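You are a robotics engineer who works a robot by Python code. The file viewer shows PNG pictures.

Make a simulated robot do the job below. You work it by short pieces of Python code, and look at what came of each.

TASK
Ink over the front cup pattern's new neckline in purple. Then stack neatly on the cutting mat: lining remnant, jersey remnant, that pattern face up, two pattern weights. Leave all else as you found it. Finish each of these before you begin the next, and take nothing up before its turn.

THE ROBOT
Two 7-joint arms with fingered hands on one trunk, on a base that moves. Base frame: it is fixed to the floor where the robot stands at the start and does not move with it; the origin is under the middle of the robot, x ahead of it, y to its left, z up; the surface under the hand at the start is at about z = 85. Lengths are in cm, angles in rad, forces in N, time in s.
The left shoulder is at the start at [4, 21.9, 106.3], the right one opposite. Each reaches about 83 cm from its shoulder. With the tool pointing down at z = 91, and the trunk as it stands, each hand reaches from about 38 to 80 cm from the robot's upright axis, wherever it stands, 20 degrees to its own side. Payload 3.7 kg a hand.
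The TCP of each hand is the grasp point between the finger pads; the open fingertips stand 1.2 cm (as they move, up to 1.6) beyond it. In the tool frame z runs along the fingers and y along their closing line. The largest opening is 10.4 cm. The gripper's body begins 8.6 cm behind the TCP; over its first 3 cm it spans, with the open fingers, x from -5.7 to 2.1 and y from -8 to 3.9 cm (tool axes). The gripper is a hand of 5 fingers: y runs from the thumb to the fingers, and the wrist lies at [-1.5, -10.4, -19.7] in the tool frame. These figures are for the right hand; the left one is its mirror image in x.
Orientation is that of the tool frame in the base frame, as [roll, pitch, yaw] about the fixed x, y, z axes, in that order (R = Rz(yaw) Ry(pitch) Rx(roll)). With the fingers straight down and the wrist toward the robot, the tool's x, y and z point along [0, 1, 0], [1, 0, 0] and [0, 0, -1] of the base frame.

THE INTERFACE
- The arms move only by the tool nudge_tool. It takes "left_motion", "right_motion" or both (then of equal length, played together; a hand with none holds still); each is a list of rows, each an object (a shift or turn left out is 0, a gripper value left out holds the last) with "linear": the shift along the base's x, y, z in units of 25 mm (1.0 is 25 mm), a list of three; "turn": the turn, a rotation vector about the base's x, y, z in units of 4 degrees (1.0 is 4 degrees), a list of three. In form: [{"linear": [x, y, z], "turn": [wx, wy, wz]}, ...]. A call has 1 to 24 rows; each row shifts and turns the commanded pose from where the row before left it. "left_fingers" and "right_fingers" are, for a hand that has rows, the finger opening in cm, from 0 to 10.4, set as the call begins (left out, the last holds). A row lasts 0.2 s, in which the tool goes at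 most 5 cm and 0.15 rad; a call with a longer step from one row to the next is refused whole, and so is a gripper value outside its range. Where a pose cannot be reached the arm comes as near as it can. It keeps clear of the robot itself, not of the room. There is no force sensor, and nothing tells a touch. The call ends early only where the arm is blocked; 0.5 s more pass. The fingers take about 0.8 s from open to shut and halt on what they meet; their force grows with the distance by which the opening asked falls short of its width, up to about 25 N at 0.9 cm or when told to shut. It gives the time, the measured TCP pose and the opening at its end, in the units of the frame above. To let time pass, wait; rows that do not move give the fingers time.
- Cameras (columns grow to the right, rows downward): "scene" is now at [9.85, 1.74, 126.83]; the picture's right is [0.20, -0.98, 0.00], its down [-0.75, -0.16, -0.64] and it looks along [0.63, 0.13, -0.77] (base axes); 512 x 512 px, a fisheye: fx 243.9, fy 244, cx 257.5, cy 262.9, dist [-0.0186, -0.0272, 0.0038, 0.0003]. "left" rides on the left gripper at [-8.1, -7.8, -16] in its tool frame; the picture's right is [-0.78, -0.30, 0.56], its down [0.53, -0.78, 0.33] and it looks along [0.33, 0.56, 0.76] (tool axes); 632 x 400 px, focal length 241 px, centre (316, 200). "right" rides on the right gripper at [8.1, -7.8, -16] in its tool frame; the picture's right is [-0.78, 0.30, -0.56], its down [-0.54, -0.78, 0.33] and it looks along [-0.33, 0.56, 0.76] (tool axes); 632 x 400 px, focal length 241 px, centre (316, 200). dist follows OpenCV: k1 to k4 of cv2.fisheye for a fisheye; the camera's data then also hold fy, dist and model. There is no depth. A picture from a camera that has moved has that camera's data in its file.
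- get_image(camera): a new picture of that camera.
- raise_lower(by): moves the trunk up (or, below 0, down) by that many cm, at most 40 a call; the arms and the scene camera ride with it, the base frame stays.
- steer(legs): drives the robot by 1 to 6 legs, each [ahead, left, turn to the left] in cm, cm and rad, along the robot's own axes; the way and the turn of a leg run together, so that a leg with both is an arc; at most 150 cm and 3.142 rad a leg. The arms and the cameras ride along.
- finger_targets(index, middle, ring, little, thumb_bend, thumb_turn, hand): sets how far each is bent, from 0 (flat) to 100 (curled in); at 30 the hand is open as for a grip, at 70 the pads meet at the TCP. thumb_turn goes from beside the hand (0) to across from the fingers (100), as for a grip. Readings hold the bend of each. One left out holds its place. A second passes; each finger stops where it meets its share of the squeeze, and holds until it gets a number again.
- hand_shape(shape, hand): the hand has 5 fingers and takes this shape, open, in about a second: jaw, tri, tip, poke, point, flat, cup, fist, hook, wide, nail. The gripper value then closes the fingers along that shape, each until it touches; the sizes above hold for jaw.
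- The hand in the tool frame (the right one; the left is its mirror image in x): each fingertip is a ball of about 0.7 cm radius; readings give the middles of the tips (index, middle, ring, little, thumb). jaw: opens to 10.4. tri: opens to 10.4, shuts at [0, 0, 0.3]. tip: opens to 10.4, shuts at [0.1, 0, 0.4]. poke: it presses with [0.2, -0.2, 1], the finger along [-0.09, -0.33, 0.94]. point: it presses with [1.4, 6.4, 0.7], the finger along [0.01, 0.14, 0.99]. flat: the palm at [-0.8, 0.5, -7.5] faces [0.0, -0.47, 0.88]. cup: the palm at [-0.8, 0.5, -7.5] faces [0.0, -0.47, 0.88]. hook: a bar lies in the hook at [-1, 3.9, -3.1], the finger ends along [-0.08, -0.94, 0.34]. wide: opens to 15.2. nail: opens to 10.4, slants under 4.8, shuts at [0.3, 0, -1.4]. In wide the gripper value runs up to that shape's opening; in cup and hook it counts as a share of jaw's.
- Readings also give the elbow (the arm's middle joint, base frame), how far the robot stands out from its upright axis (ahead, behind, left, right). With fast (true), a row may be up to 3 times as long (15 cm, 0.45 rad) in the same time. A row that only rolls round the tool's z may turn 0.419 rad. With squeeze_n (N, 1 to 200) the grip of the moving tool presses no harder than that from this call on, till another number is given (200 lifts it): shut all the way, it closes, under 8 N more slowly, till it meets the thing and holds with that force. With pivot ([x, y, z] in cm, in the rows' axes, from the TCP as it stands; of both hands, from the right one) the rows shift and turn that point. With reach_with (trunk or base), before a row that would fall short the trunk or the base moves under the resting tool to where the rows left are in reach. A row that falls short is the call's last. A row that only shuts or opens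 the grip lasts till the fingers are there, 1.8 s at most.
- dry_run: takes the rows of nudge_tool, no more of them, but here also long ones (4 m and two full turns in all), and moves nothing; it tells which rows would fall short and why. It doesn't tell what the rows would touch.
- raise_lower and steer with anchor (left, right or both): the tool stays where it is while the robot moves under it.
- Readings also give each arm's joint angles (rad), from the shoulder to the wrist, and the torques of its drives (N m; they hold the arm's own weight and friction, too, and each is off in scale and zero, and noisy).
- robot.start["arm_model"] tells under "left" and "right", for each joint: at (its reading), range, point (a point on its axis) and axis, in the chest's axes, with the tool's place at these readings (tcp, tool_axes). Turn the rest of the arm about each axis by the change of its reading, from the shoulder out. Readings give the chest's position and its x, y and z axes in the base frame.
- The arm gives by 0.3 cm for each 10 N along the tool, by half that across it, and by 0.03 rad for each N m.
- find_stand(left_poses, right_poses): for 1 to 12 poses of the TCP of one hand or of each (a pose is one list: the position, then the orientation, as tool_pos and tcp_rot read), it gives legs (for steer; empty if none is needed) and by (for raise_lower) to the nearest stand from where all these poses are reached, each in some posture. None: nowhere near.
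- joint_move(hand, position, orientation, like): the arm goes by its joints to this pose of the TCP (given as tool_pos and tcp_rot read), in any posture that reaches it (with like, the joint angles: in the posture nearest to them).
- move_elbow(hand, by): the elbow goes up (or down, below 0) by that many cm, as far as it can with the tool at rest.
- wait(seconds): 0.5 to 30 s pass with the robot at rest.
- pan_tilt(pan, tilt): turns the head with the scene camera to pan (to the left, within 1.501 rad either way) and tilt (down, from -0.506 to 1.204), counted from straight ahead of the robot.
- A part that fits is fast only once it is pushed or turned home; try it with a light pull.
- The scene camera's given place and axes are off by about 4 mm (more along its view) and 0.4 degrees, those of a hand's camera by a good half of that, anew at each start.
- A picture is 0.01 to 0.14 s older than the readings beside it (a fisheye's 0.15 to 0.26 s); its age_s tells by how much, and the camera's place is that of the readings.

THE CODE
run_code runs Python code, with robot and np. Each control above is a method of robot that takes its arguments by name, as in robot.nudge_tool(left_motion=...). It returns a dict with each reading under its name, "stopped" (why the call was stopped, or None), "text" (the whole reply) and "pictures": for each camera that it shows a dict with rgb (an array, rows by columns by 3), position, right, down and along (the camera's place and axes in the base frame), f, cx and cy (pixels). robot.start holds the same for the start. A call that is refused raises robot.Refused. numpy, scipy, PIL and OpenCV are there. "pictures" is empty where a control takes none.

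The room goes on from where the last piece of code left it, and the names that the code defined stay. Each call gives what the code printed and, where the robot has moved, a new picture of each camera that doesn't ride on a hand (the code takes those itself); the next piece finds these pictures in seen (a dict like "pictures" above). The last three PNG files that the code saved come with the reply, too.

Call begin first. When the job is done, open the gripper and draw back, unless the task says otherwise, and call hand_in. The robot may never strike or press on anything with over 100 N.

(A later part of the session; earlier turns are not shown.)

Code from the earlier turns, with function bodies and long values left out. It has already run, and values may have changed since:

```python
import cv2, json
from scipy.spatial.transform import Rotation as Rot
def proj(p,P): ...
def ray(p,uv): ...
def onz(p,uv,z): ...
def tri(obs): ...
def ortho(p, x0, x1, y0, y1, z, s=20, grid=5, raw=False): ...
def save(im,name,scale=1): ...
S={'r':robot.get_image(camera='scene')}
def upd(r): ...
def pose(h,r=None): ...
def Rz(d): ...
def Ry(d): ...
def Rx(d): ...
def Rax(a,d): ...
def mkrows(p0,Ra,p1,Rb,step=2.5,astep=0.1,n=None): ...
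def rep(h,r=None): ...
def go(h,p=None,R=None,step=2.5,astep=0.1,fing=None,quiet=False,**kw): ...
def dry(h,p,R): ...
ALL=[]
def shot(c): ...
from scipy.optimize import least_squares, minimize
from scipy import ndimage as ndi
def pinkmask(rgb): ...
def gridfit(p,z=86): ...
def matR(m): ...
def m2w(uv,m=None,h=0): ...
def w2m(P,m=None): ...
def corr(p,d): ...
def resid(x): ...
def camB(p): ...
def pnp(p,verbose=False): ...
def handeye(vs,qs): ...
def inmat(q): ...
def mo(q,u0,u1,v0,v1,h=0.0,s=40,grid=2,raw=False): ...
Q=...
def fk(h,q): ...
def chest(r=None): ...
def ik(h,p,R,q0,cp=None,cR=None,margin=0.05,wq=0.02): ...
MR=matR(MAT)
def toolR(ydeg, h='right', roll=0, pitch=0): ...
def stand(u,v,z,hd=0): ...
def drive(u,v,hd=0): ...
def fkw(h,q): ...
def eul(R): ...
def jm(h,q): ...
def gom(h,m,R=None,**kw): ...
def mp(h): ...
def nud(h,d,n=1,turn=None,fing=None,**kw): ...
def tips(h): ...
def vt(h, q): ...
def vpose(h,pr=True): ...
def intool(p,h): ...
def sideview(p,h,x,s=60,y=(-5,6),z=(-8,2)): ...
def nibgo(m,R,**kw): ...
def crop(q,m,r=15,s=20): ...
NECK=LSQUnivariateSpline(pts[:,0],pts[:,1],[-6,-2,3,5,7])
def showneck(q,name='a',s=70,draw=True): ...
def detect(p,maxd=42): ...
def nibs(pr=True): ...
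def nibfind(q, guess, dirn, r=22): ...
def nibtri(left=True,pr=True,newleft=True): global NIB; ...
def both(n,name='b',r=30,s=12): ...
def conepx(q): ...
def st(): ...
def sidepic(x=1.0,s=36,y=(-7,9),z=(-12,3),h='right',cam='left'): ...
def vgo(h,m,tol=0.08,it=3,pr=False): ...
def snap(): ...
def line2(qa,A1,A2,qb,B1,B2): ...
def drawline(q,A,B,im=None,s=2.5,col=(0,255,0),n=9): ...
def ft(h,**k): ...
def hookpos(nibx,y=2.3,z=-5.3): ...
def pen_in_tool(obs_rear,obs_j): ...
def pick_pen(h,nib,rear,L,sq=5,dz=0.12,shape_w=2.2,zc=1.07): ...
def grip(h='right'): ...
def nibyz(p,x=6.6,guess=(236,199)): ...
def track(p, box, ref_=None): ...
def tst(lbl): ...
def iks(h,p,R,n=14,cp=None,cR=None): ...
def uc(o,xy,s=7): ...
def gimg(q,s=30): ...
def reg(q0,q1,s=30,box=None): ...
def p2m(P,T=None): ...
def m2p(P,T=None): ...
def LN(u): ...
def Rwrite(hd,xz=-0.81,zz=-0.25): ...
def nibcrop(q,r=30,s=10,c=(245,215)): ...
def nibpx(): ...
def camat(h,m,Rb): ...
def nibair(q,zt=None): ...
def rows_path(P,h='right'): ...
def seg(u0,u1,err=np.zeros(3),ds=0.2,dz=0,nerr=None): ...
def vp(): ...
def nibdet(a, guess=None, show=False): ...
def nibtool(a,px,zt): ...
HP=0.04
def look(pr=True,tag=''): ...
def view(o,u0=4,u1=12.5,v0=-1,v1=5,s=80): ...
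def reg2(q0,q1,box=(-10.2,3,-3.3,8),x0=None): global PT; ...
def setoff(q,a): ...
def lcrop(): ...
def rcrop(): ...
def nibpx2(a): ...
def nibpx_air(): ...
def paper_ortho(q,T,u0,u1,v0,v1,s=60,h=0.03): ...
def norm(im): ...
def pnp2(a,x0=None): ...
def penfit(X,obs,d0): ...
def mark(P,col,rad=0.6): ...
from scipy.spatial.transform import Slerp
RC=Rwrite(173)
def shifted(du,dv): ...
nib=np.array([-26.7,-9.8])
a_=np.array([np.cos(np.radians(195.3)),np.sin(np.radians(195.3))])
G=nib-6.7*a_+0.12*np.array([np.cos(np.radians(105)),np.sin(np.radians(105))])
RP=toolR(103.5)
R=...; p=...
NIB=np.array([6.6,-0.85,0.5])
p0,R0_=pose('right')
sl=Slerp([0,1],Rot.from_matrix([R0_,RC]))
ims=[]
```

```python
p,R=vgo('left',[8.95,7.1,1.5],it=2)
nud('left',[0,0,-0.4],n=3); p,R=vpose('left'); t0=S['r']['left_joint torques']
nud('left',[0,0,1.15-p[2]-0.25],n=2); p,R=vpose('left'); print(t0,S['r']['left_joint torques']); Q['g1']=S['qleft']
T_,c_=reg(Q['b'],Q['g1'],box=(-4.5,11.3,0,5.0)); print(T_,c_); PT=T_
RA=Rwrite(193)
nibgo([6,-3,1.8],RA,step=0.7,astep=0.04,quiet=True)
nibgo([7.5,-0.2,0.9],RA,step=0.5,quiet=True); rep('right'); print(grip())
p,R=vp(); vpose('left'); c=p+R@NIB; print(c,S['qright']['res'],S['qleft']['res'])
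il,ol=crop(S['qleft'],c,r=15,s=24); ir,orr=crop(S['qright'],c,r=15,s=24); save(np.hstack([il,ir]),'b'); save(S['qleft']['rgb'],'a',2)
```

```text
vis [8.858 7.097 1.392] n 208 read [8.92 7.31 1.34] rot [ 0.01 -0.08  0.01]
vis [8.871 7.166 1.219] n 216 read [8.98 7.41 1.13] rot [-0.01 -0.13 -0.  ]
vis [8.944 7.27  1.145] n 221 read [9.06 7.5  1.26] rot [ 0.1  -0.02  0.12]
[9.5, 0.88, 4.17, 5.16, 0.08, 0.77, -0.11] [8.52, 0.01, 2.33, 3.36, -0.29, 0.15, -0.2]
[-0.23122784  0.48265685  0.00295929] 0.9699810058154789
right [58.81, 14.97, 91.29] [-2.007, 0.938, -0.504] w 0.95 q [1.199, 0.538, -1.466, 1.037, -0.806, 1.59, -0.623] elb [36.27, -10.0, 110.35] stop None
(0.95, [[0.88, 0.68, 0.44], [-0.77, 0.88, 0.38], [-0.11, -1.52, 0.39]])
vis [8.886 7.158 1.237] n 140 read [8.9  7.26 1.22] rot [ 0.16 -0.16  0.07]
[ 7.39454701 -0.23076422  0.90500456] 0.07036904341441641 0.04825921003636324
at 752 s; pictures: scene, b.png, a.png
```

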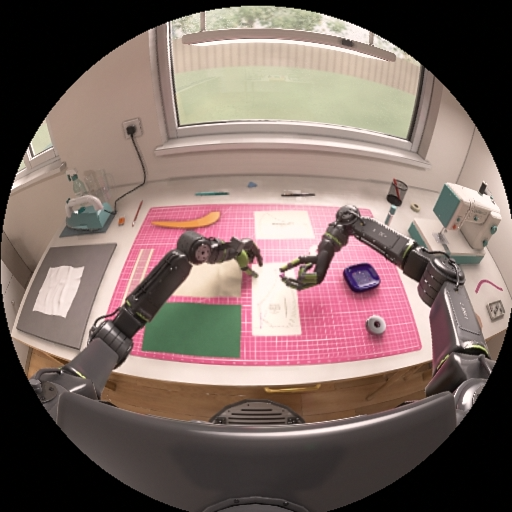

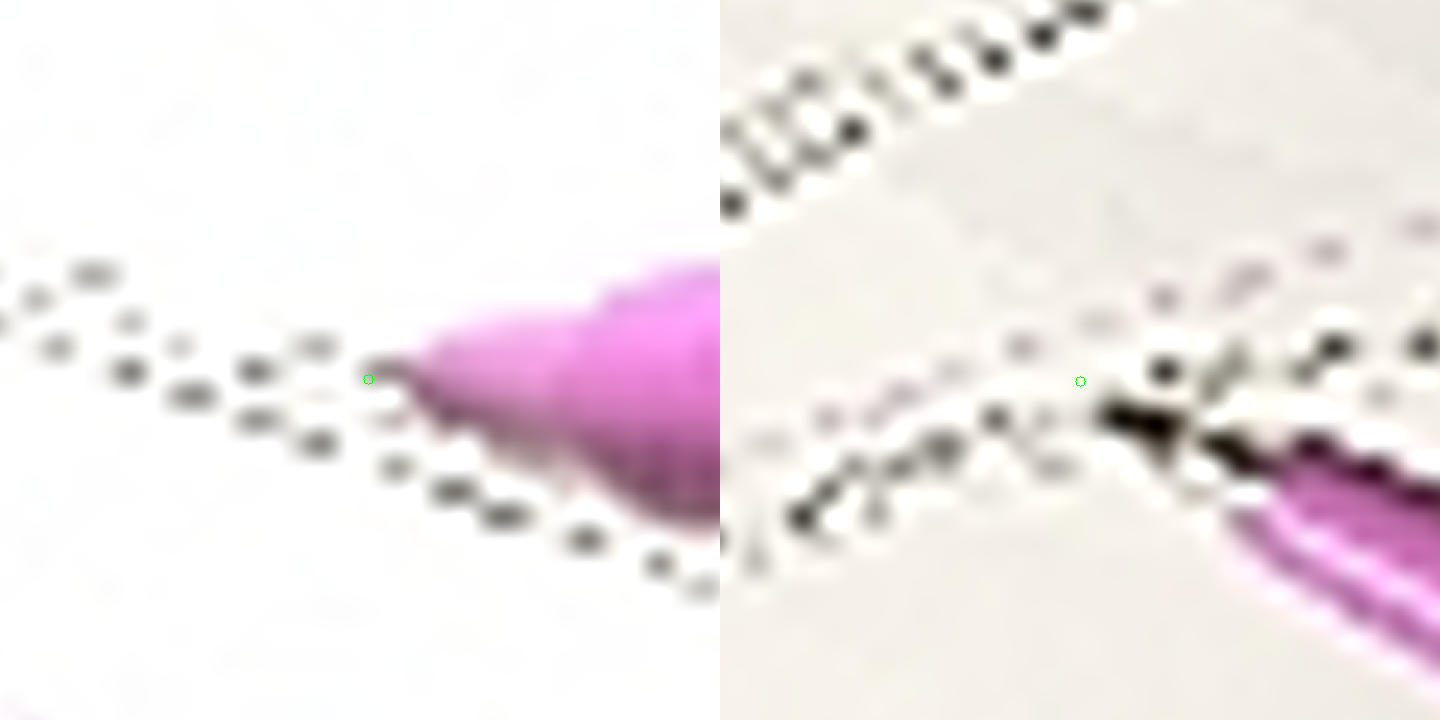

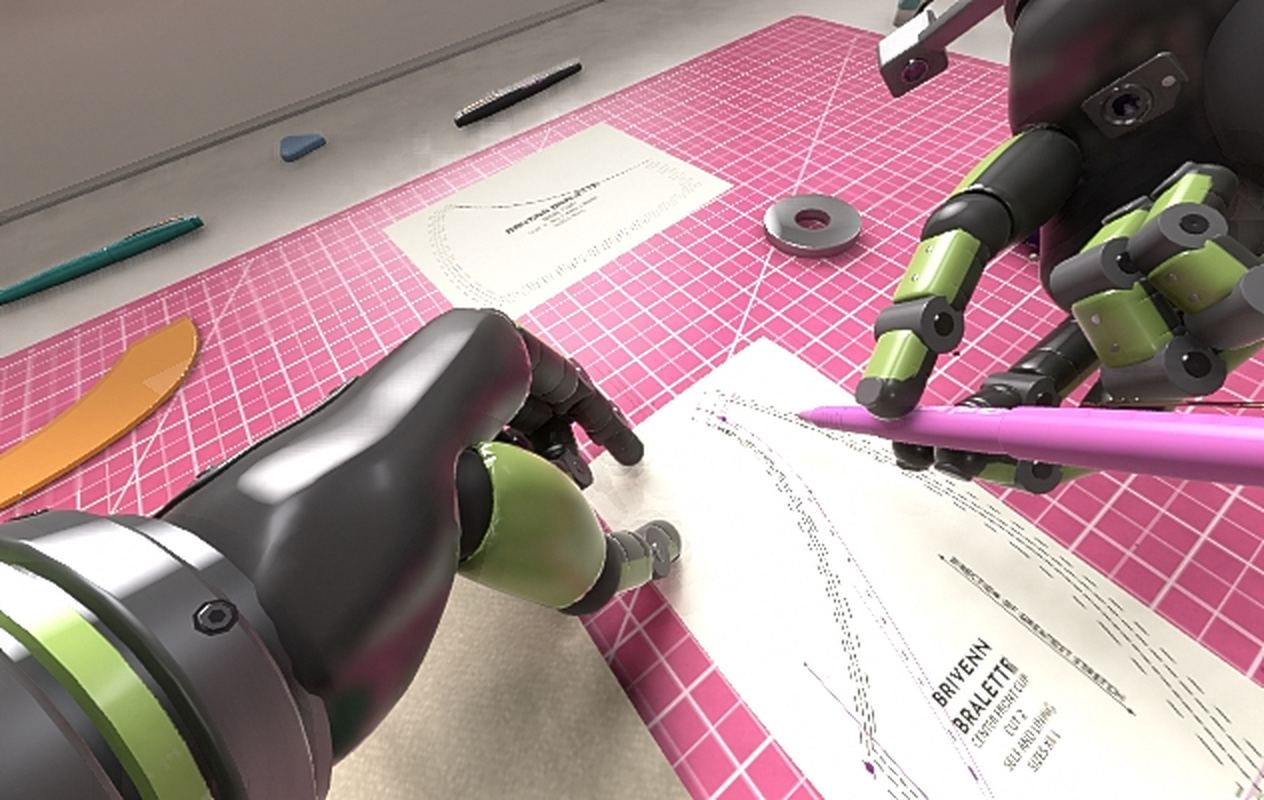

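```python
X,e=tri([(inmat(S['qleft']),uc(ol,(372,370),24)),(inmat(S['qright']),uc(orr,(383,414),24))]); t=R.T@(X-p); print(np.round(X,2),np.round(t,2),e)
GP=np.array([0,-0.38,0.23]); LL=np.linalg.norm(t-GP)
def chroma(rgb):
    f=cv2.GaussianBlur(rgb.astype(np.float32),(0,0),0.5); return ((f[...,0]+f[...,2])/2-f[...,1])/(f.sum(-1)/3+20)
def axis_off(q,C,N,d,ss):
    out=[]
    for s in ss:
        P=N-d*s; c=proj(q,P); tdir=proj(q,P+d*0.1)-c; tdir/=np.linalg.norm(tdir); nrm=np.array([-tdir[1],tdir[0]])
        rad=np.interp(s,[0.7,1.9,1.91,5.45],[0.19,0.34,0.44,0.51])*241/((P-q['position'])@q['along'])
        w=rad*1.35+3.0; x=np.arange(-w,w+0.01,0.2); pts=c+x[:,None]*nrm
        if pts.min()<0 or pts[:,0].max()>631 or pts[:,1].max()>399: continue
        v=ndi.map_coordinates(C,[pts[:,1],pts[:,0]],order=1); base=min(v[:4].mean(),v[-4:].mean()); top=np.percentile(v,80)
        if top-base<0.12 or max(v[:4].mean(),v[-4:].mean())-base>0.35*(top-base): continue
        al=np.clip((v-base)/(top-base)/0.7,0,1); al=np.clip((al-0.25)/0.5,0,1)
        out.append((s,c+nrm*(al*x).sum()/al.sum(),nrm))
    return out
def pen3d(p,R,ql,qr,t0=None):
    t0=NIB if t0 is None else t0; y=np.array(t0[1:]); Cs=[chroma(ql['rgb']),chroma(qr['rgb'])]
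    def mk(y):
        tt=np.array([np.sqrt(LL**2-((y-GP[1:])**2).sum()),*y]); N=p+R@tt; d=R@(tt-GP)/LL; return tt,N,d
    for it in range(5):
        tt,N,d=mk(y); ob=[axis_off(ql,Cs[0],N,d,np.arange(1.0,3.6,0.15)),axis_off(qr,Cs[1],N,d,np.arange(0.95,2.6,0.1))]
        if min(len(o) for o in ob)<3: return tt,N,[len(o) for o in ob],9
        def f(y):
            tt,N,d=mk(y); return np.array([(proj(q,N-d*s)-c)@n for q,o in zip((ql,qr),ob) for s,c,n in o])
        r=least_squares(f,y,loss='soft_l1',f_scale=0.3); y=r.x
    tt,N,d=mk(y); return tt,N,[len(o) for o in ob],np.median(abs(r.fun))
NIB=t.copy()
print(pen3d(p,R,inmat(S['qleft']),inmat(S['qright'])))
setoff(S['qright'],S['rawright'])
print(S['r']['left_joint torques'])
nud('left',[0,0,-0.15],n=1); print(S['r']['left_joint torques'])
for k in range(3):
    p,R=vp(); vpose('left',False); tt,N,ns,res=pen3d(p,R,inmat(S['qleft']),inmat(S['qright'])); print(np.round(tt,2),np.round(N,2),ns,round(res,2))
print(vpose('left')[0])
```

```text
[ 7.38 -0.2   1.01] [ 6.5 -0.9  0.5] [array([-0., -0.]), array([ 0., -0.])]
(array([ 6.49598221, -0.89506618,  0.56479368]), array([ 7.36908414, -0.14167154,  0.99699923]), [18, 10], np.float64(0.1424585595391913))
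[7.99, 2.86, 2.6, 2.38, -1.02, 0.19, -0.28]
[7.45, 1.73, 2.07, 1.23, -1.14, 0.04, -0.32]
[ 6.5  -0.9   0.55] [ 7.35 -0.15  1.04] [18, 10] 0.17
[ 6.5  -0.89  0.56] [ 7.34 -0.14  1.03] [18, 10] 0.16
[ 6.5  -0.9   0.55] [ 7.35 -0.15  1.03] [18, 10] 0.16
vis [8.879 7.159 1.215] n 144 read [8.88 7.27 1.19] rot [ 0.07 -0.06  0.02]
[8.87874714 7.15888193 1.2152657 ]
at 752 s; pictures: scene
```

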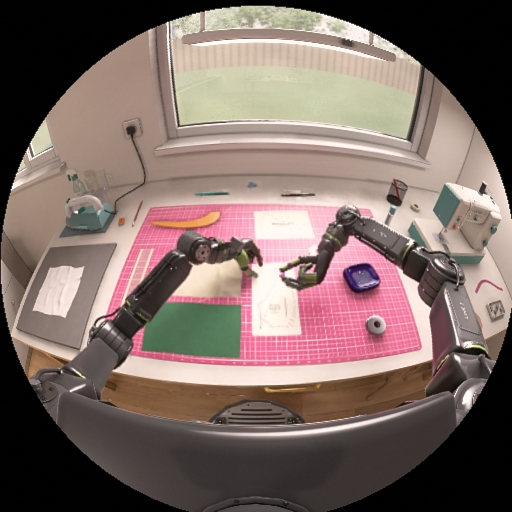

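```python
NIB=np.array([6.5,-0.9,0.55]); S['tt']=NIB.copy(); HIST=[]
def look(pr=True):
    p,R=vp(); vpose('left',False); tt,N,ns,res=pen3d(p,R,inmat(S['qleft']),inmat(S['qright']),S['tt'])
    if res<1: S['tt']=tt
    pp=m2p(N); sl_=float(NECK(pp[0]+0.05)-NECK(pp[0]-0.05))/0.1; ct=float(pp[1]-NECK(pp[0]))/np.hypot(1,sl_)
    o=dict(p=p,R=R,tt=tt,N=N,u=pp[0],ct=ct,dy=tt[1]-NIB[1],res=res,ns=ns,free=p+R@NIB,rres=S['qright']['res']); HIST.append(o)
    if pr: print('u %.2f ct %.2f h %.2f | dy %.2f z %.2f hfree %.2f | n %s res %.2f pnp %.2f w %.2f'%(pp[0],ct,N[2],o['dy'],tt[2],o['free'][2],ns,res,o['rres'],S['r']['right_grip_width']))
    return o
o=look(); yv=o['R'][:,1]; T0=np.r_[LN(10.15),HP]
nud('right',T0-yv*1.0-o['N'],n=10); o=look()
nud('right',T0-yv*0.45-o['N'],n=3); o=look()
nud('right',T0-yv*0.1-o['N'],n=3); o=look()
rep('right')
il,ol=crop(S['qleft'],T0,r=15,s=24); ir,orr=crop(S['qright'],T0,r=15,s=24); save(np.hstack([il,ir]),'b')
```

```text
u 7.58 ct -1.41 h 1.03 | dy 0.00 z 0.56 hfree 1.03 | n [18, 10] res 0.17 pnp 0.06 w 0.95
u 11.14 ct -0.30 h 0.49 | dy -0.04 z 0.55 hfree 0.46 | n [15, 15] res 0.26 pnp 0.06 w 0.95
u 10.42 ct -0.02 h 0.20 | dy -0.03 z 0.56 hfree 0.18 | n [18, 17] res 0.29 pnp 0.07 w 0.95
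u 10.16 ct 0.08 h 0.17 | dy -0.04 z 0.54 hfree 0.14 | n [18, 17] res 0.33 pnp 0.06 w 0.95
right [61.68, 16.51, 90.48] [-2.007, 0.938, -0.504] w 0.95 q [1.21, 0.393, -1.464, 0.812, -0.819, 1.644, -0.681] elb [38.89, -6.39, 110.19] stop None
at 757 s; pictures: scene, b.png
```

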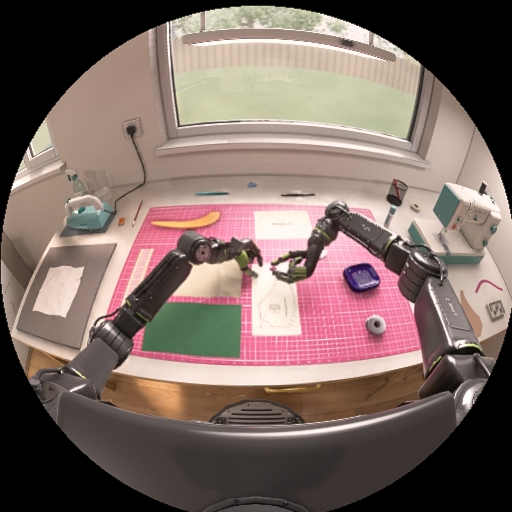

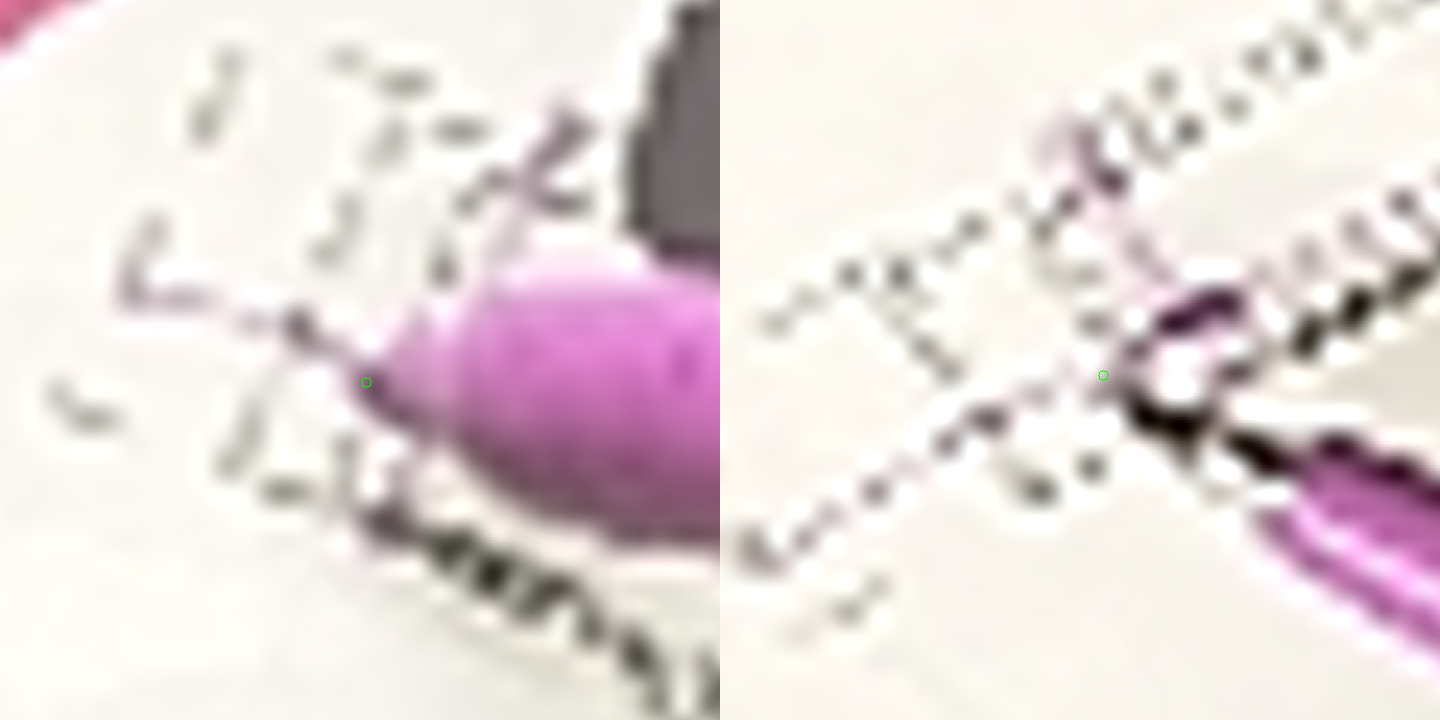

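```python
nud('right',T0-o['N']+yv*0.3,n=3); o=look()
if o['dy']>-0.22: nud('right',yv*(0.32+o['dy']),n=2); o=look()
il,ol=crop(S['qleft'],T0,r=15,s=24); ir,orr=crop(S['qright'],T0,r=15,s=24); save(np.hstack([il,ir]),'b'); print(grip())
```

```text
u 10.15 ct 0.04 h 0.05 | dy -0.35 z 0.56 hfree -0.16 | n [18, 17] res 0.28 pnp 0.07 w 0.94
(0.94, [[0.88, 0.68, 0.44], [-0.77, 0.88, 0.38], [-0.11, -1.52, 0.39]])
at 758 s; pictures: scene, b.png
```

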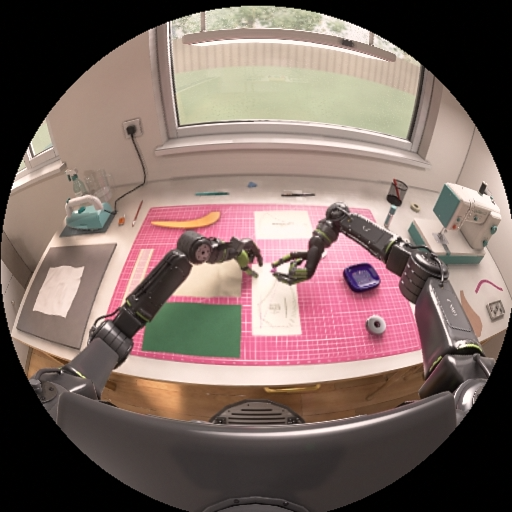

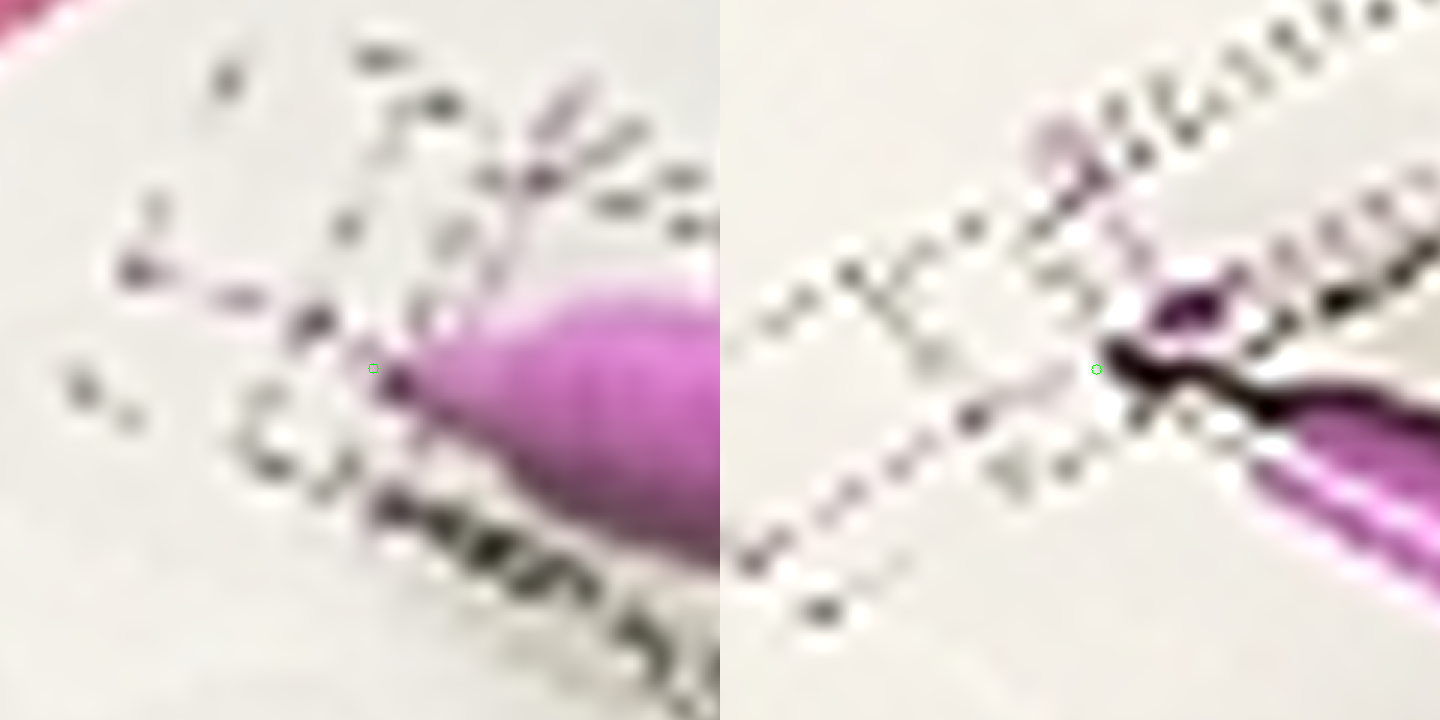

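```python
def step(o,u1,DY=-0.38,g=0.6,ds=0.16,turn=0):
    u0=o['u']; tg=LN(u0-0.05)-LN(u0+0.05); tg/=np.linalg.norm(tg); nl=np.array([tg[1],-tg[0],0.0]); nl*=np.sign(nl[1])
    err=-g*o['ct']*nl+o['R'][:,1]*0.6*(o['dy']-DY)
    n=max(2,int(np.ceil(abs(u1-u0)/ds-1e-6))); us=np.linspace(u0,u1,n+1); P=np.c_[LN(us),np.zeros(n+1)]
    P=P+np.clip(np.arange(n+1)/min(n,3),0,1)[:,None]*err; rows=rows_path(P); kw={}
    if turn:
        for r_ in rows: r_['turn']=[0,0,turn/n/4]
        kw['pivot']=(MR@(o['N']-o['p'])).tolist()
    r=upd(robot.nudge_tool(right_motion=rows,**kw))
    if r['stopped']: print('STOP',r['stopped'])
    return look()
def okay(o): return abs(o['ct'])<0.2 and -0.8<o['dy']<-0.12 and 0.05<o['tt'][2]<1.0 and o['res']<0.6 and o['rres']<0.2
for u1 in (9.5,8.7,7.9,7.1,6.3):
    o=step(o,u1)
    if not okay(o): break
def inkview(u0,u1,v0,v1,s=120,ref=None):
    save(np.hstack([norm(paper_ortho(q,T,u0,u1,v0,v1,s=s)) for q,T in ((ref or Q['g1'],PT),(S['qleft'],PT),(S['qright'],PT))]),'a')
inkview(4.5,11.5,-0.3,3.2)
```

```text
u 9.55 ct -0.11 h 0.04 | dy -0.35 z 0.43 hfree -0.21 | n [18, 12] res 0.16 pnp 0.06 w 0.88
u 8.73 ct -0.11 h 0.04 | dy -0.43 z 0.43 hfree -0.26 | n [18, 12] res 0.21 pnp 0.06 w 0.88
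u 7.87 ct 0.03 h 0.03 | dy -0.35 z 0.42 hfree -0.22 | n [18, 12] res 0.19 pnp 0.07 w 0.88
u 7.07 ct -0.08 h 0.03 | dy -0.31 z 0.42 hfree -0.19 | n [18, 13] res 0.14 pnp 0.07 w 0.88
u 6.34 ct -0.05 h 0.04 | dy -0.39 z 0.36 hfree -0.25 | n [18, 13] res 0.19 pnp 0.08 w 0.88
at 765 s; pictures: scene, a.png
```

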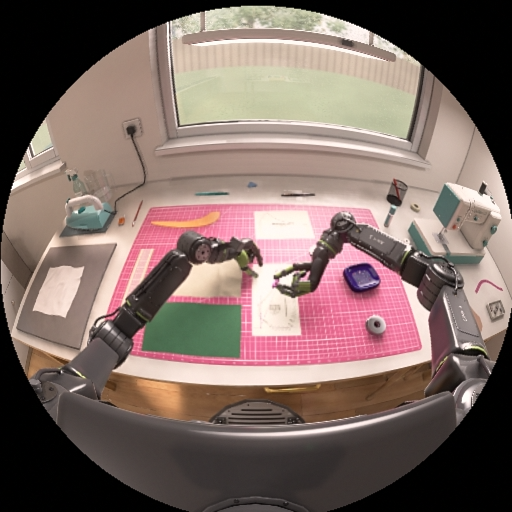

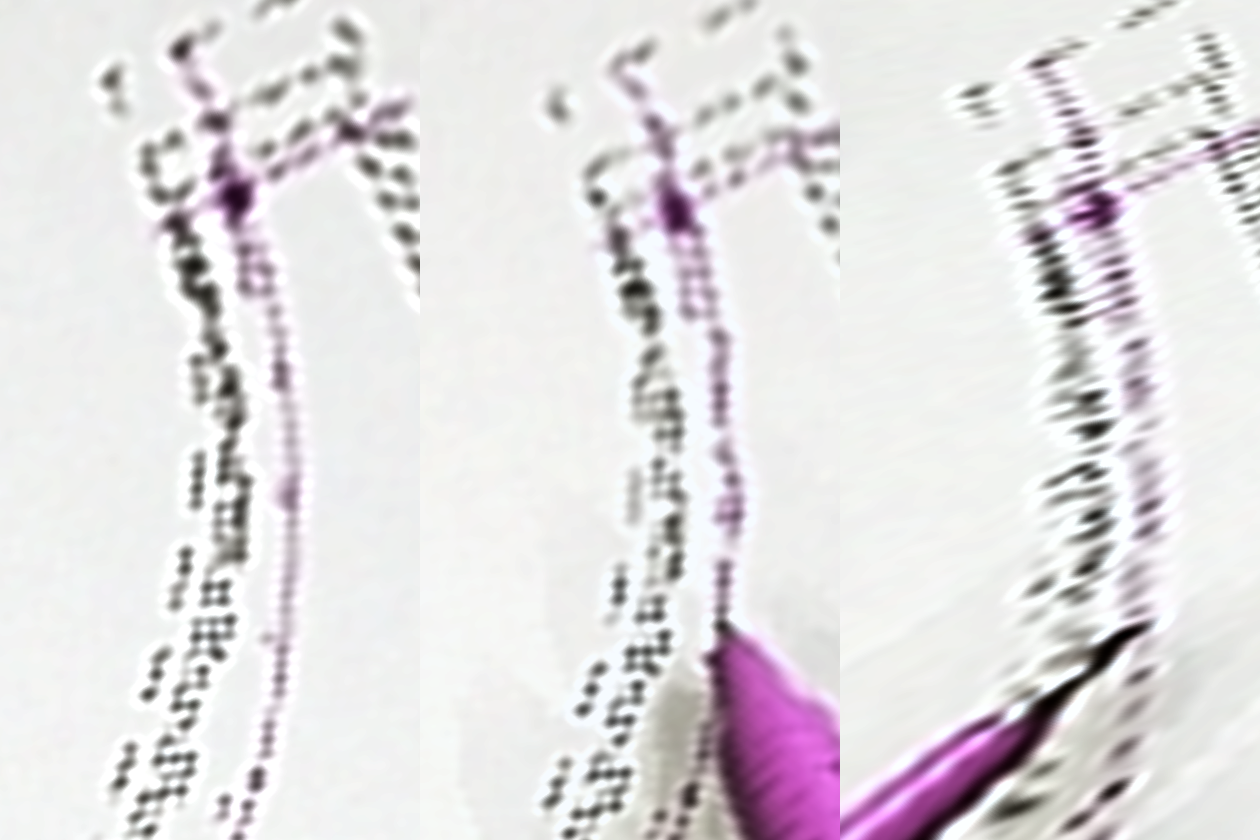

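```python
def hpimg(q,s=30):
    im=mo(q,-12,13.5,-5.5,10,0.03,s=s,raw=True).astype(np.float32); g=im[...,1]; valid=im.sum(-1)>0
    cl=cv2.morphologyEx(cv2.GaussianBlur(g,(0,0),1),cv2.MORPH_CLOSE,cv2.getStructuringElement(cv2.MORPH_ELLIPSE,(15,15)))
    bg=np.percentile(g[valid&(g>0)],80) if valid.any() else 255
    ch=cv2.GaussianBlur((im[...,0]+im[...,2])/2-g,(0,0),3)
    ok=valid&(cl>0.7*bg)&(ch<22); ok=cv2.erode(ok.astype(np.uint8),np.ones((17,17)))>0
    b=cv2.GaussianBlur(cv2.dilate(g,np.ones((15,15))),(0,0),6)
    return np.clip(1-g/np.maximum(b,1),0,1)*ok,ok
RA_,RAok=hpimg(Q['b']); RB_,RBok=hpimg(Q['c1']); REF=np.where(RAok,RA_,RB_); REFok=RAok|RBok
uu=13.5-np.arange(REF.shape[0])/30; vv=10-np.arange(REF.shape[1])/30; UU,VV=np.meshgrid(uu,vv,indexing='ij')
REFok&=~((abs(VV-NECK(np.clip(UU,-9,10.5)))<0.3)&(UU<9.5))
REFS={sg:cv2.GaussianBlur(REF,(0,0),sg) for sg in (5,2)}
def regp(q,T0):
    b,ok=hpimg(q); x=np.r_[T0,1,0]
    for sg in (5,2):
        bb=cv2.GaussianBlur(b,(0,0),sg); Pm=p2m(np.stack([UU,VV],-1),x[:3])
        okm=ndi.map_coordinates(cv2.erode(ok.astype(np.uint8),np.ones((13,13))),[(13.5-Pm[...,0])*30,(10-Pm[...,1])*30],order=0)>0
        m=REFok&okm&(REFS[5]>0.008); P=np.stack([UU[m],VV[m]],-1)[::3]; av=REFS[sg][m][::3]
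        if len(av)<300: return T0,0,len(av)
        def f(x):
            w=p2m(P,x[:3]); return x[3]*ndi.map_coordinates(bb,[(13.5-w[:,0])*30,(10-w[:,1])*30],order=1)+x[4]-av
        r=least_squares(f,x,x_scale=[.1,.1,.01,1,.1],loss='soft_l1',f_scale=0.03); x=r.x
    return x[:3],np.corrcoef(r.fun+av,av)[0,1],len(av)
ls=[a for a in ALL if a['cam']=='left' and a['i']>=Q['g1']['i']]
T_=PT.copy()
for a in ls:
    q=pnp(a); T_,c_,n_=regp(q,T_); print(a['i'],np.round(T_,3),round(c_,2),n_,'top',np.round(p2m([9.85,1.22],T_),2),'L',np.round(vt('left',q)[0],2),a['r']['chest position'])
print(regp(S['qright'],T_))
```

```text
380 [-0.225  0.482  0.003] 0.97 46558 top [9.62 1.73] L [8.94 7.27 1.14] [13.88, 31.64, 120.24]
382 [-0.226  0.481  0.001] 0.86 43832 top [9.62 1.71] L [8.89 7.16 1.24] [13.89, 31.75, 120.54]
384 [-0.227  0.482  0.003] 0.97 43637 top [9.62 1.73] L [8.88 7.16 1.22] [13.85, 31.77, 120.54]
386 [-0.227  0.48   0.001] 0.89 43643 top [9.62 1.71] L [8.88 7.16 1.22] [13.85, 31.77, 120.54]
388 [-0.231  0.481  0.002] 0.91 43648 top [9.62 1.72] L [8.88 7.16 1.22] [13.85, 31.77, 120.54]
389 [-0.227  0.48   0.001] 0.89 43617 top [9.62 1.71] L [8.88 7.16 1.22] [13.85, 31.77, 120.54]
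391 [-0.227  0.481  0.001] 0.89 43629 top [9.62 1.72] L [8.88 7.16 1.22] [13.85, 31.77, 120.54]
393 [-0.223  0.482  0.002] 0.96 38221 top [9.62 1.73] L [8.88 7.15 1.25] [13.95, 31.67, 120.58]
395 [-0.225  0.48   0.003] 0.97 37229 top [9.62 1.73] L [8.86 7.12 1.18] [13.95, 31.64, 120.58]
397 [-0.226  0.479  0.003] 0.95 37265 top [9.62 1.73] L [8.86 7.12 1.18] [13.95, 31.64, 120.58]
399 [-0.225  0.477  0.003] 0.96 37189 top [9.62 1.73] L [8.87 7.15 1.25] [13.93, 31.66, 120.58]
401 [-0.354  0.433 -0.009] 0.96 36801 top [9.51 1.56] L [8.87 7.13 1.2 ] [13.95, 31.65, 120.58]
403 [-0.363  0.429 -0.01 ] 0.95 36840 top [9.5  1.55] L [8.88 7.14 1.23] [13.94, 31.65, 120.58]
405 [-0.368  0.426 -0.011] 0.92 36377 top [9.5  1.54] L [8.88 7.17 1.19] [13.94, 31.65, 120.58]
407 [-0.38   0.426 -0.012] 0.92 36776 top [9.48 1.53] L [8.88 7.17 1.19] [13.94, 31.64, 120.58]
409 [-0.392  0.425 -0.012] 0.91 35718 top [9.47 1.53] L [8.92 7.18 1.21] [13.95, 31.64, 120.58]
(array([-0.34157631,  0.41596689, -0.01277312]), np.float64(0.8400043122676693), 53919)
at 765 s; pictures: none, as the robot has not moved
```

```python
PT=T_.copy()
def look(pr=True):
    global PT
    p,R=vp(); vpose('left',False); T_,c_,n_=regp(S['qleft'],PT)
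    if c_>0.8 and np.linalg.norm(T_[:2]-PT[:2])<0.4: PT=T_
    tt,N,ns,res=pen3d(p,R,inmat(S['qleft']),inmat(S['qright']),S['tt'])
    if res<1: S['tt']=tt
    pp=m2p(N); sl_=float(NECK(pp[0]+0.05)-NECK(pp[0]-0.05))/0.1; ct=float(pp[1]-NECK(pp[0]))/np.hypot(1,sl_)
    o=dict(p=p,R=R,tt=tt,N=N,u=pp[0],ct=ct,dy=tt[1]-NIB[1],res=res,ns=ns,free=p+R@NIB,rres=S['qright']['res'],PT=PT.copy()); HIST.append(o)
    if pr: print('u %.2f ct %.2f h %.2f | dy %.2f z %.2f | n %s res %.2f pnp %.2f w %.2f | PT %s c %.2f hd %.0f'%(pp[0],ct,N[2],o['dy'],tt[2],ns,res,o['rres'],S['r']['right_grip_width'],np.round(PT,3),c_,np.degrees(np.arctan2(R[1,1],R[0,1]))%360))
    return o
o=look()
for u1,tn in ((5.8,-6),(5.1,-6),(4.3,-6),(3.3,-4)):
    o=step(o,u1,turn=tn)
    if not okay(o): break
def inkview(u0,u1,v0,v1,s=120,ref=None):
    save(np.hstack([norm(paper_ortho(q,T,u0,u1,v0,v1,s=s)) for q,T in ((ref or Q['g1'],np.array([-0.226,0.481,0.003])),(S['qleft'],PT),(S['qright'],PT))]),'a')
inkview(1.5,11,-0.3,3.2,s=110)
```

```text
u 6.49 ct 0.12 h 0.04 | dy -0.39 z 0.36 | n [18, 13] res 0.19 pnp 0.08 w 0.88 | PT [-0.391  0.429 -0.011] c 0.94 hd 193
u 5.69 ct -0.05 h 0.05 | dy -0.29 z 0.44 | n [18, 11] res 0.17 pnp 0.07 w 0.88 | PT [-0.391  0.423 -0.012] c 0.87 hd 187
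u 5.12 ct 0.03 h 0.04 | dy -0.30 z 0.44 | n [18, 10] res 0.15 pnp 0.06 w 0.88 | PT [-0.391  0.425 -0.012] c 0.86 hd 181
u 4.19 ct 0.03 h 0.04 | dy -0.27 z 0.49 | n [18, 10] res 0.13 pnp 0.08 w 0.88 | PT [-0.385  0.426 -0.011] c 0.83 hd 175
u 3.30 ct -0.02 h 0.03 | dy -0.44 z 0.43 | n [18, 9] res 0.17 pnp 0.05 w 0.88 | PT [-0.378  0.429 -0.01 ] c 0.92 hd 171
at 771 s; pictures: scene, a.png
```

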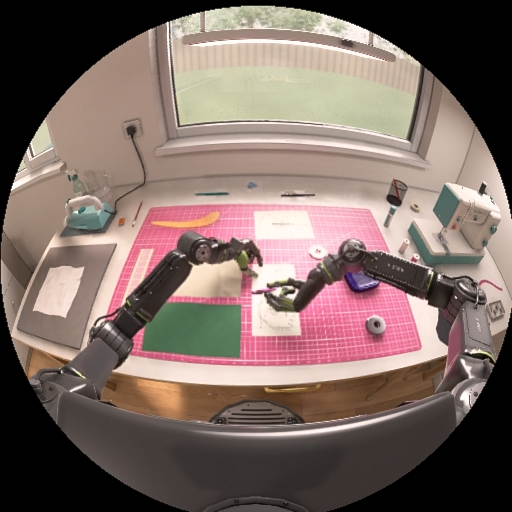

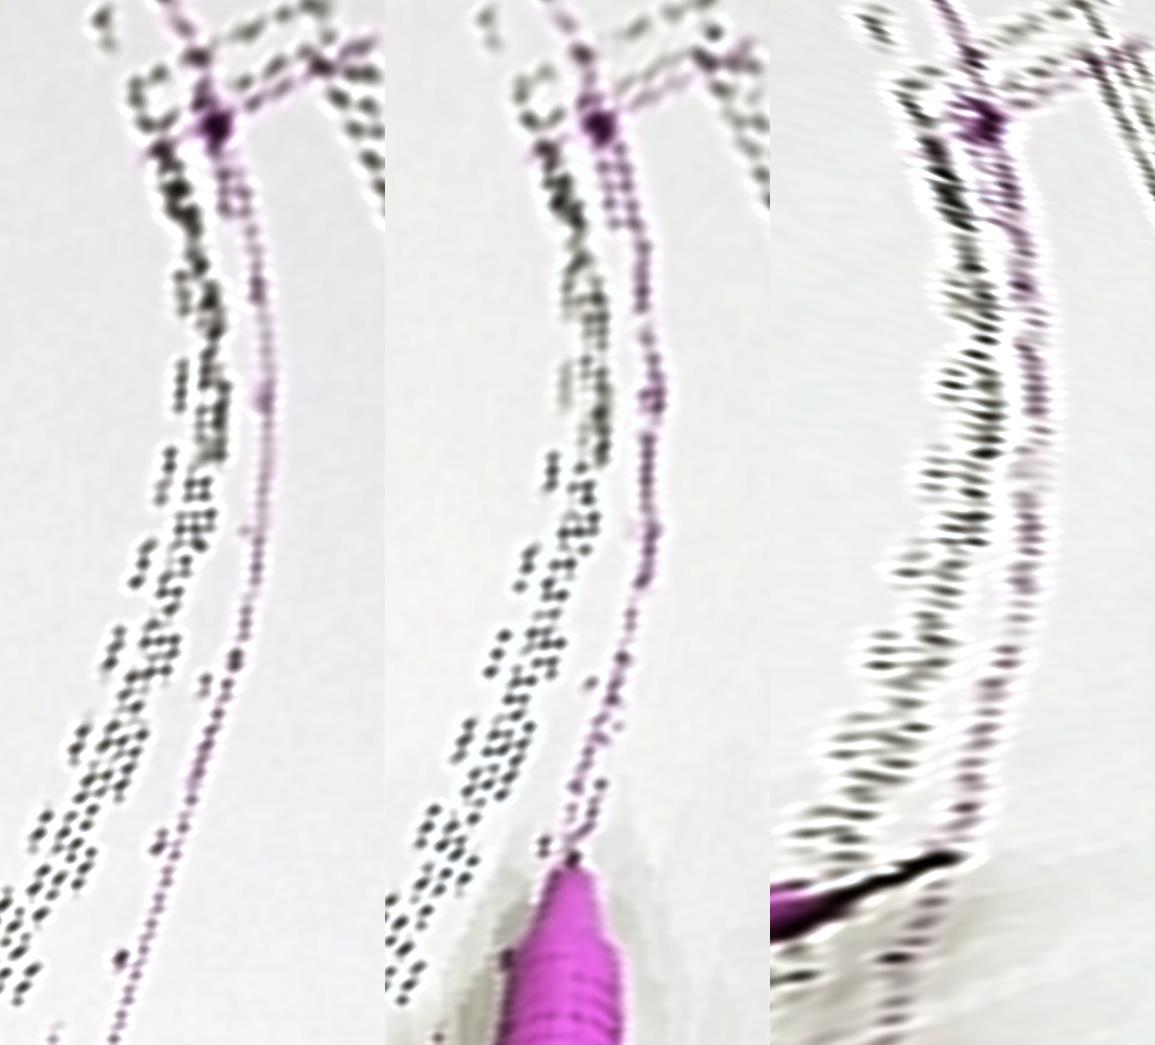

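```python
for u1 in (2.4,1.4,0.4,-0.6,-1.6,-2.6,-3.6):
    o=step(o,u1,DY=-0.45,g=0.5)
    if not okay(o): break
inkview(-4.5,5,0.7,5,s=110)
```

```text
u 2.40 ct 0.03 h 0.03 | dy -0.39 z 0.40 | n [18, 10] res 0.24 pnp 0.06 w 0.87 | PT [-0.384  0.429 -0.01 ] c 0.92 hd 171
u 1.35 ct -0.15 h 0.02 | dy -0.48 z 0.37 | n [18, 8] res 0.24 pnp 0.06 w 0.87 | PT [-0.389  0.428 -0.011] c 0.88 hd 171
u 0.46 ct -0.01 h 0.03 | dy -0.40 z 0.36 | n [18, 7] res 0.16 pnp 0.06 w 0.87 | PT [-0.388  0.431 -0.01 ] c 0.88 hd 171
u -0.65 ct 0.08 h 0.02 | dy -0.46 z 0.34 | n [18, 7] res 0.15 pnp 0.05 w 0.87 | PT [-0.394  0.426 -0.01 ] c 0.90 hd 171
u -1.70 ct -0.09 h 0.03 | dy -0.44 z 0.32 | n [17, 7] res 0.38 pnp 0.06 w 0.87 | PT [-0.386  0.432 -0.01 ] c 0.98 hd 171
u -2.53 ct -0.09 h 0.04 | dy -0.49 z 0.24 | n [9, 5] res 0.17 pnp 0.04 w 0.87 | PT [-0.392  0.438 -0.011] c 0.98 hd 171
u -3.47 ct 0.03 h 0.11 | dy -0.49 z 0.24 | n [1, 4] res 9.00 pnp 0.05 w 0.87 | PT [-0.389  0.431 -0.01 ] c 0.93 hd 171
at 782 s; pictures: scene, a.png
```

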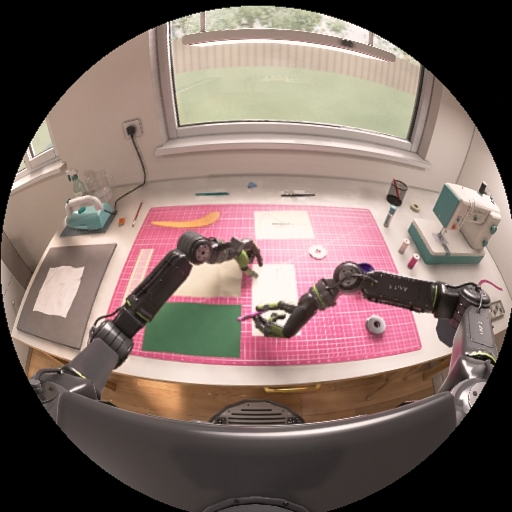

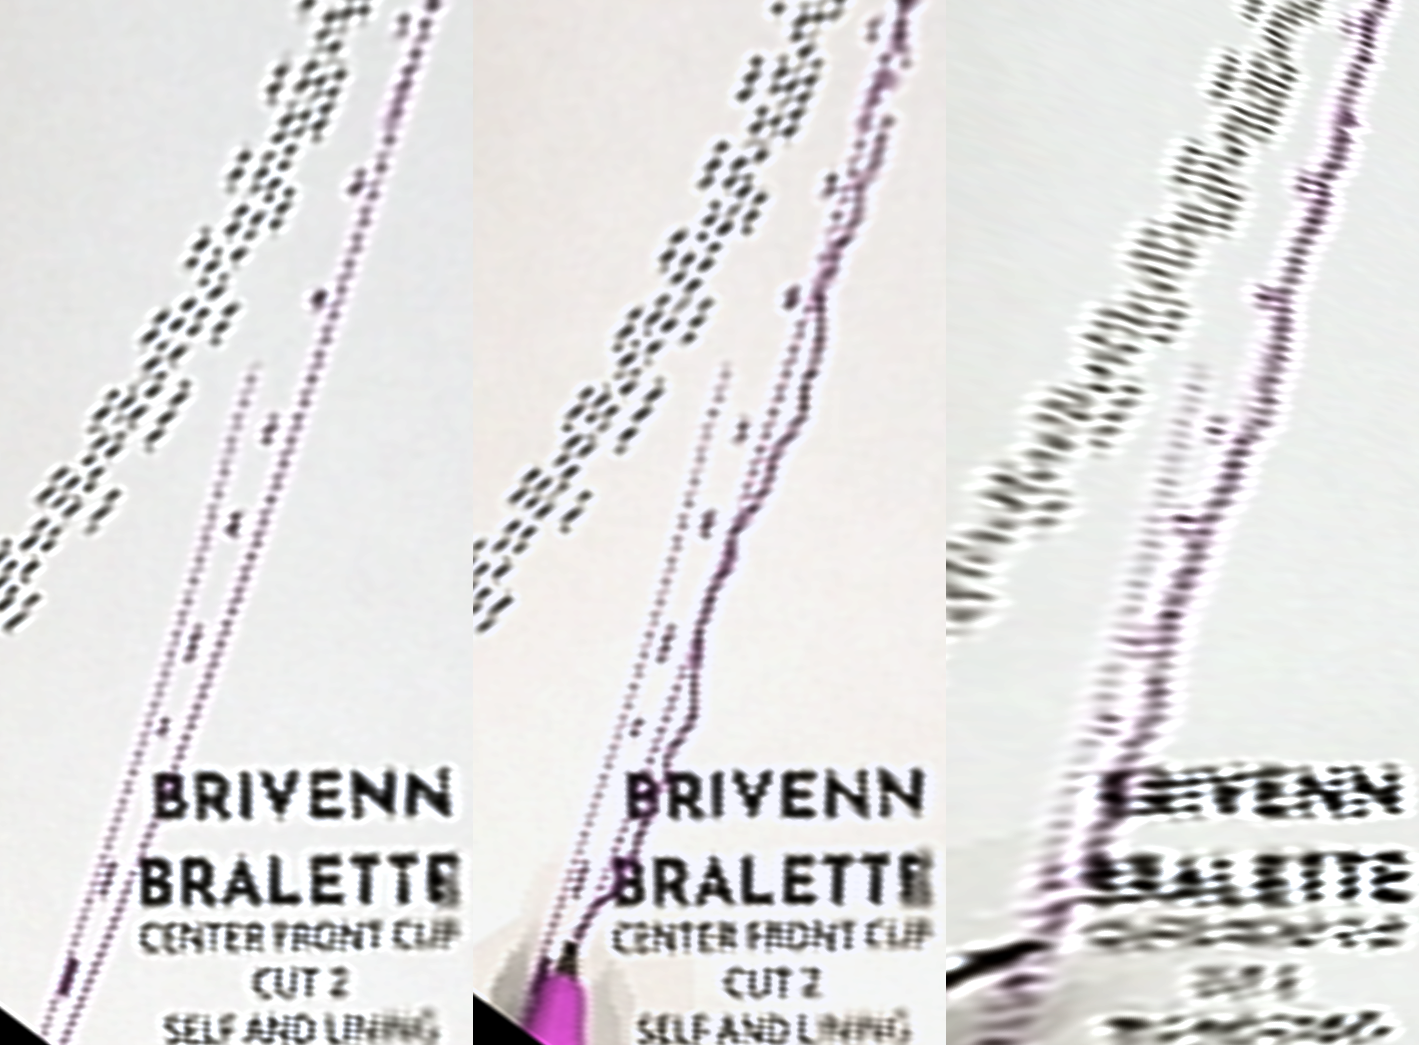

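```python
yv=o['R'][:,1]
nud('right',-yv*0.6,n=3); nud('right',[0,0,0.6],n=2)
nud('left',[0,0,0.8],n=3); nud('left',[0,0,0.8],n=2)
RL2=toolR(-14,'left',roll=-30,pitch=2.2)
gom('left',[0.3,7.7,2.2],RL2,step=0.8,quiet=True); rep('left')
p,R=vgo('left',[0.2,7.45,1.5],it=2)
nud('left',[0,0,-0.4],n=3); p,R=vpose('left'); t0=S['r']['left_joint torques']
nud('left',[0,0,1.15-p[2]-0.3],n=2); p,R=vpose('left'); print(t0,S['r']['left_joint torques'],np.round((np.array(S['r']['left_fingertips'])@R.T+p)[[0,4]],2))
S['tt']=np.array([6.5,-0.95,0.25]); o=look(); save(S['qleft']['rgb'],'b',2); print(grip())
```

```text
left [57.72, 22.91, 87.68] [3.102, 0.516, 1.095] w 2.64 q [0.445, 0.438, -0.728, 1.943, 0.614, -1.103, 0.787] elb [38.16, 61.86, 94.93] stop None
vis [0.187 7.458 1.455] n 162 read [0.19 7.58 1.43] rot [ 0.01 -0.05  0.03]
vis [0.168 7.391 1.21 ] n 161 read [0.09 7.56 1.15] rot [ 0.11 -0.07  0.01]
vis [0.244 7.408 1.18 ] n 156 read [0.32 7.53 1.23] rot [0.1  0.07 0.03]
[7.47, 0.51, 3.66, 5.95, -0.29, 0.78, -0.07] [6.55, 1.1, 2.01, 3.59, -0.13, 0.15, -0.21] [[ 2.12  6.66  0.85]
 [-1.86  7.69  0.85]]
u -3.39 ct -0.08 h 0.57 | dy -0.05 z 0.25 | n [1, 3] res 9.00 pnp 0.05 w 0.87 | PT [-0.388  0.436 -0.01 ] c 0.85 hd 171
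(0.87, [[0.88, 0.68, 0.44], [-0.77, 0.88, 0.38], [-0.11, -1.52, 0.39]])
at 791 s; pictures: scene, b.png
```

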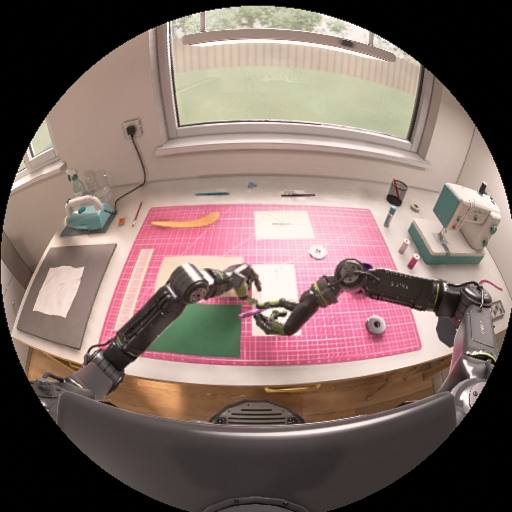

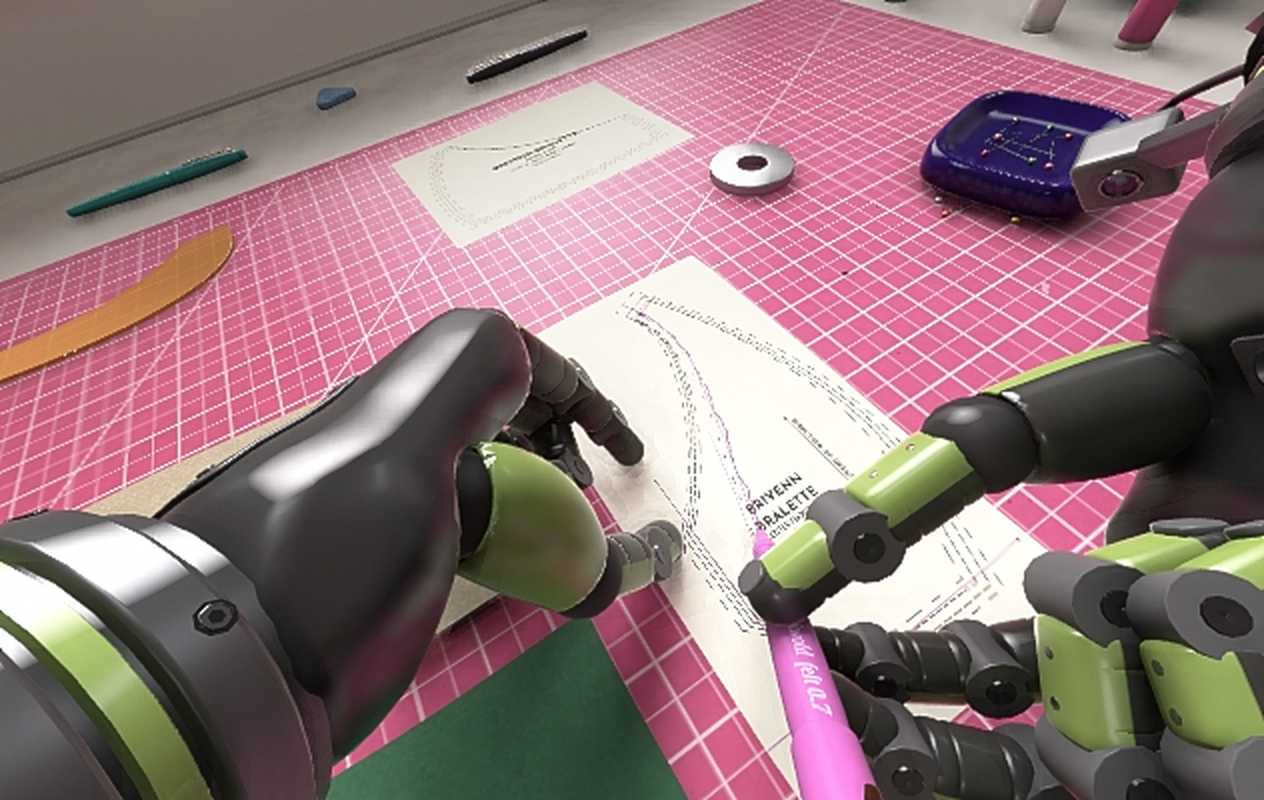

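```python
NIB=np.array([6.5,-0.95,0.27]); p,R=vp(); yv=R[:,1]; T0=np.r_[LN(-2.6),HP]
nud('right',T0-yv*0.6-(p+R@NIB),n=5)
p,R=vp(); vpose('left',False); c=p+R@NIB; print(c,S['qright']['res'],S['qleft']['res'],regp(S['qleft'],PT))
il,ol=crop(S['qleft'],c,r=15,s=24); ir,orr=crop(S['qright'],c,r=15,s=24); save(np.hstack([il,ir]),'b')
```

```text
[-2.41741201  4.10121351  0.51621477] 0.04365463104159062 0.04469822315989802 (array([-0.39269599,  0.43057696, -0.00898615]), np.float64(0.782588520102297), 35586)
at 793 s; pictures: scene, b.png
```

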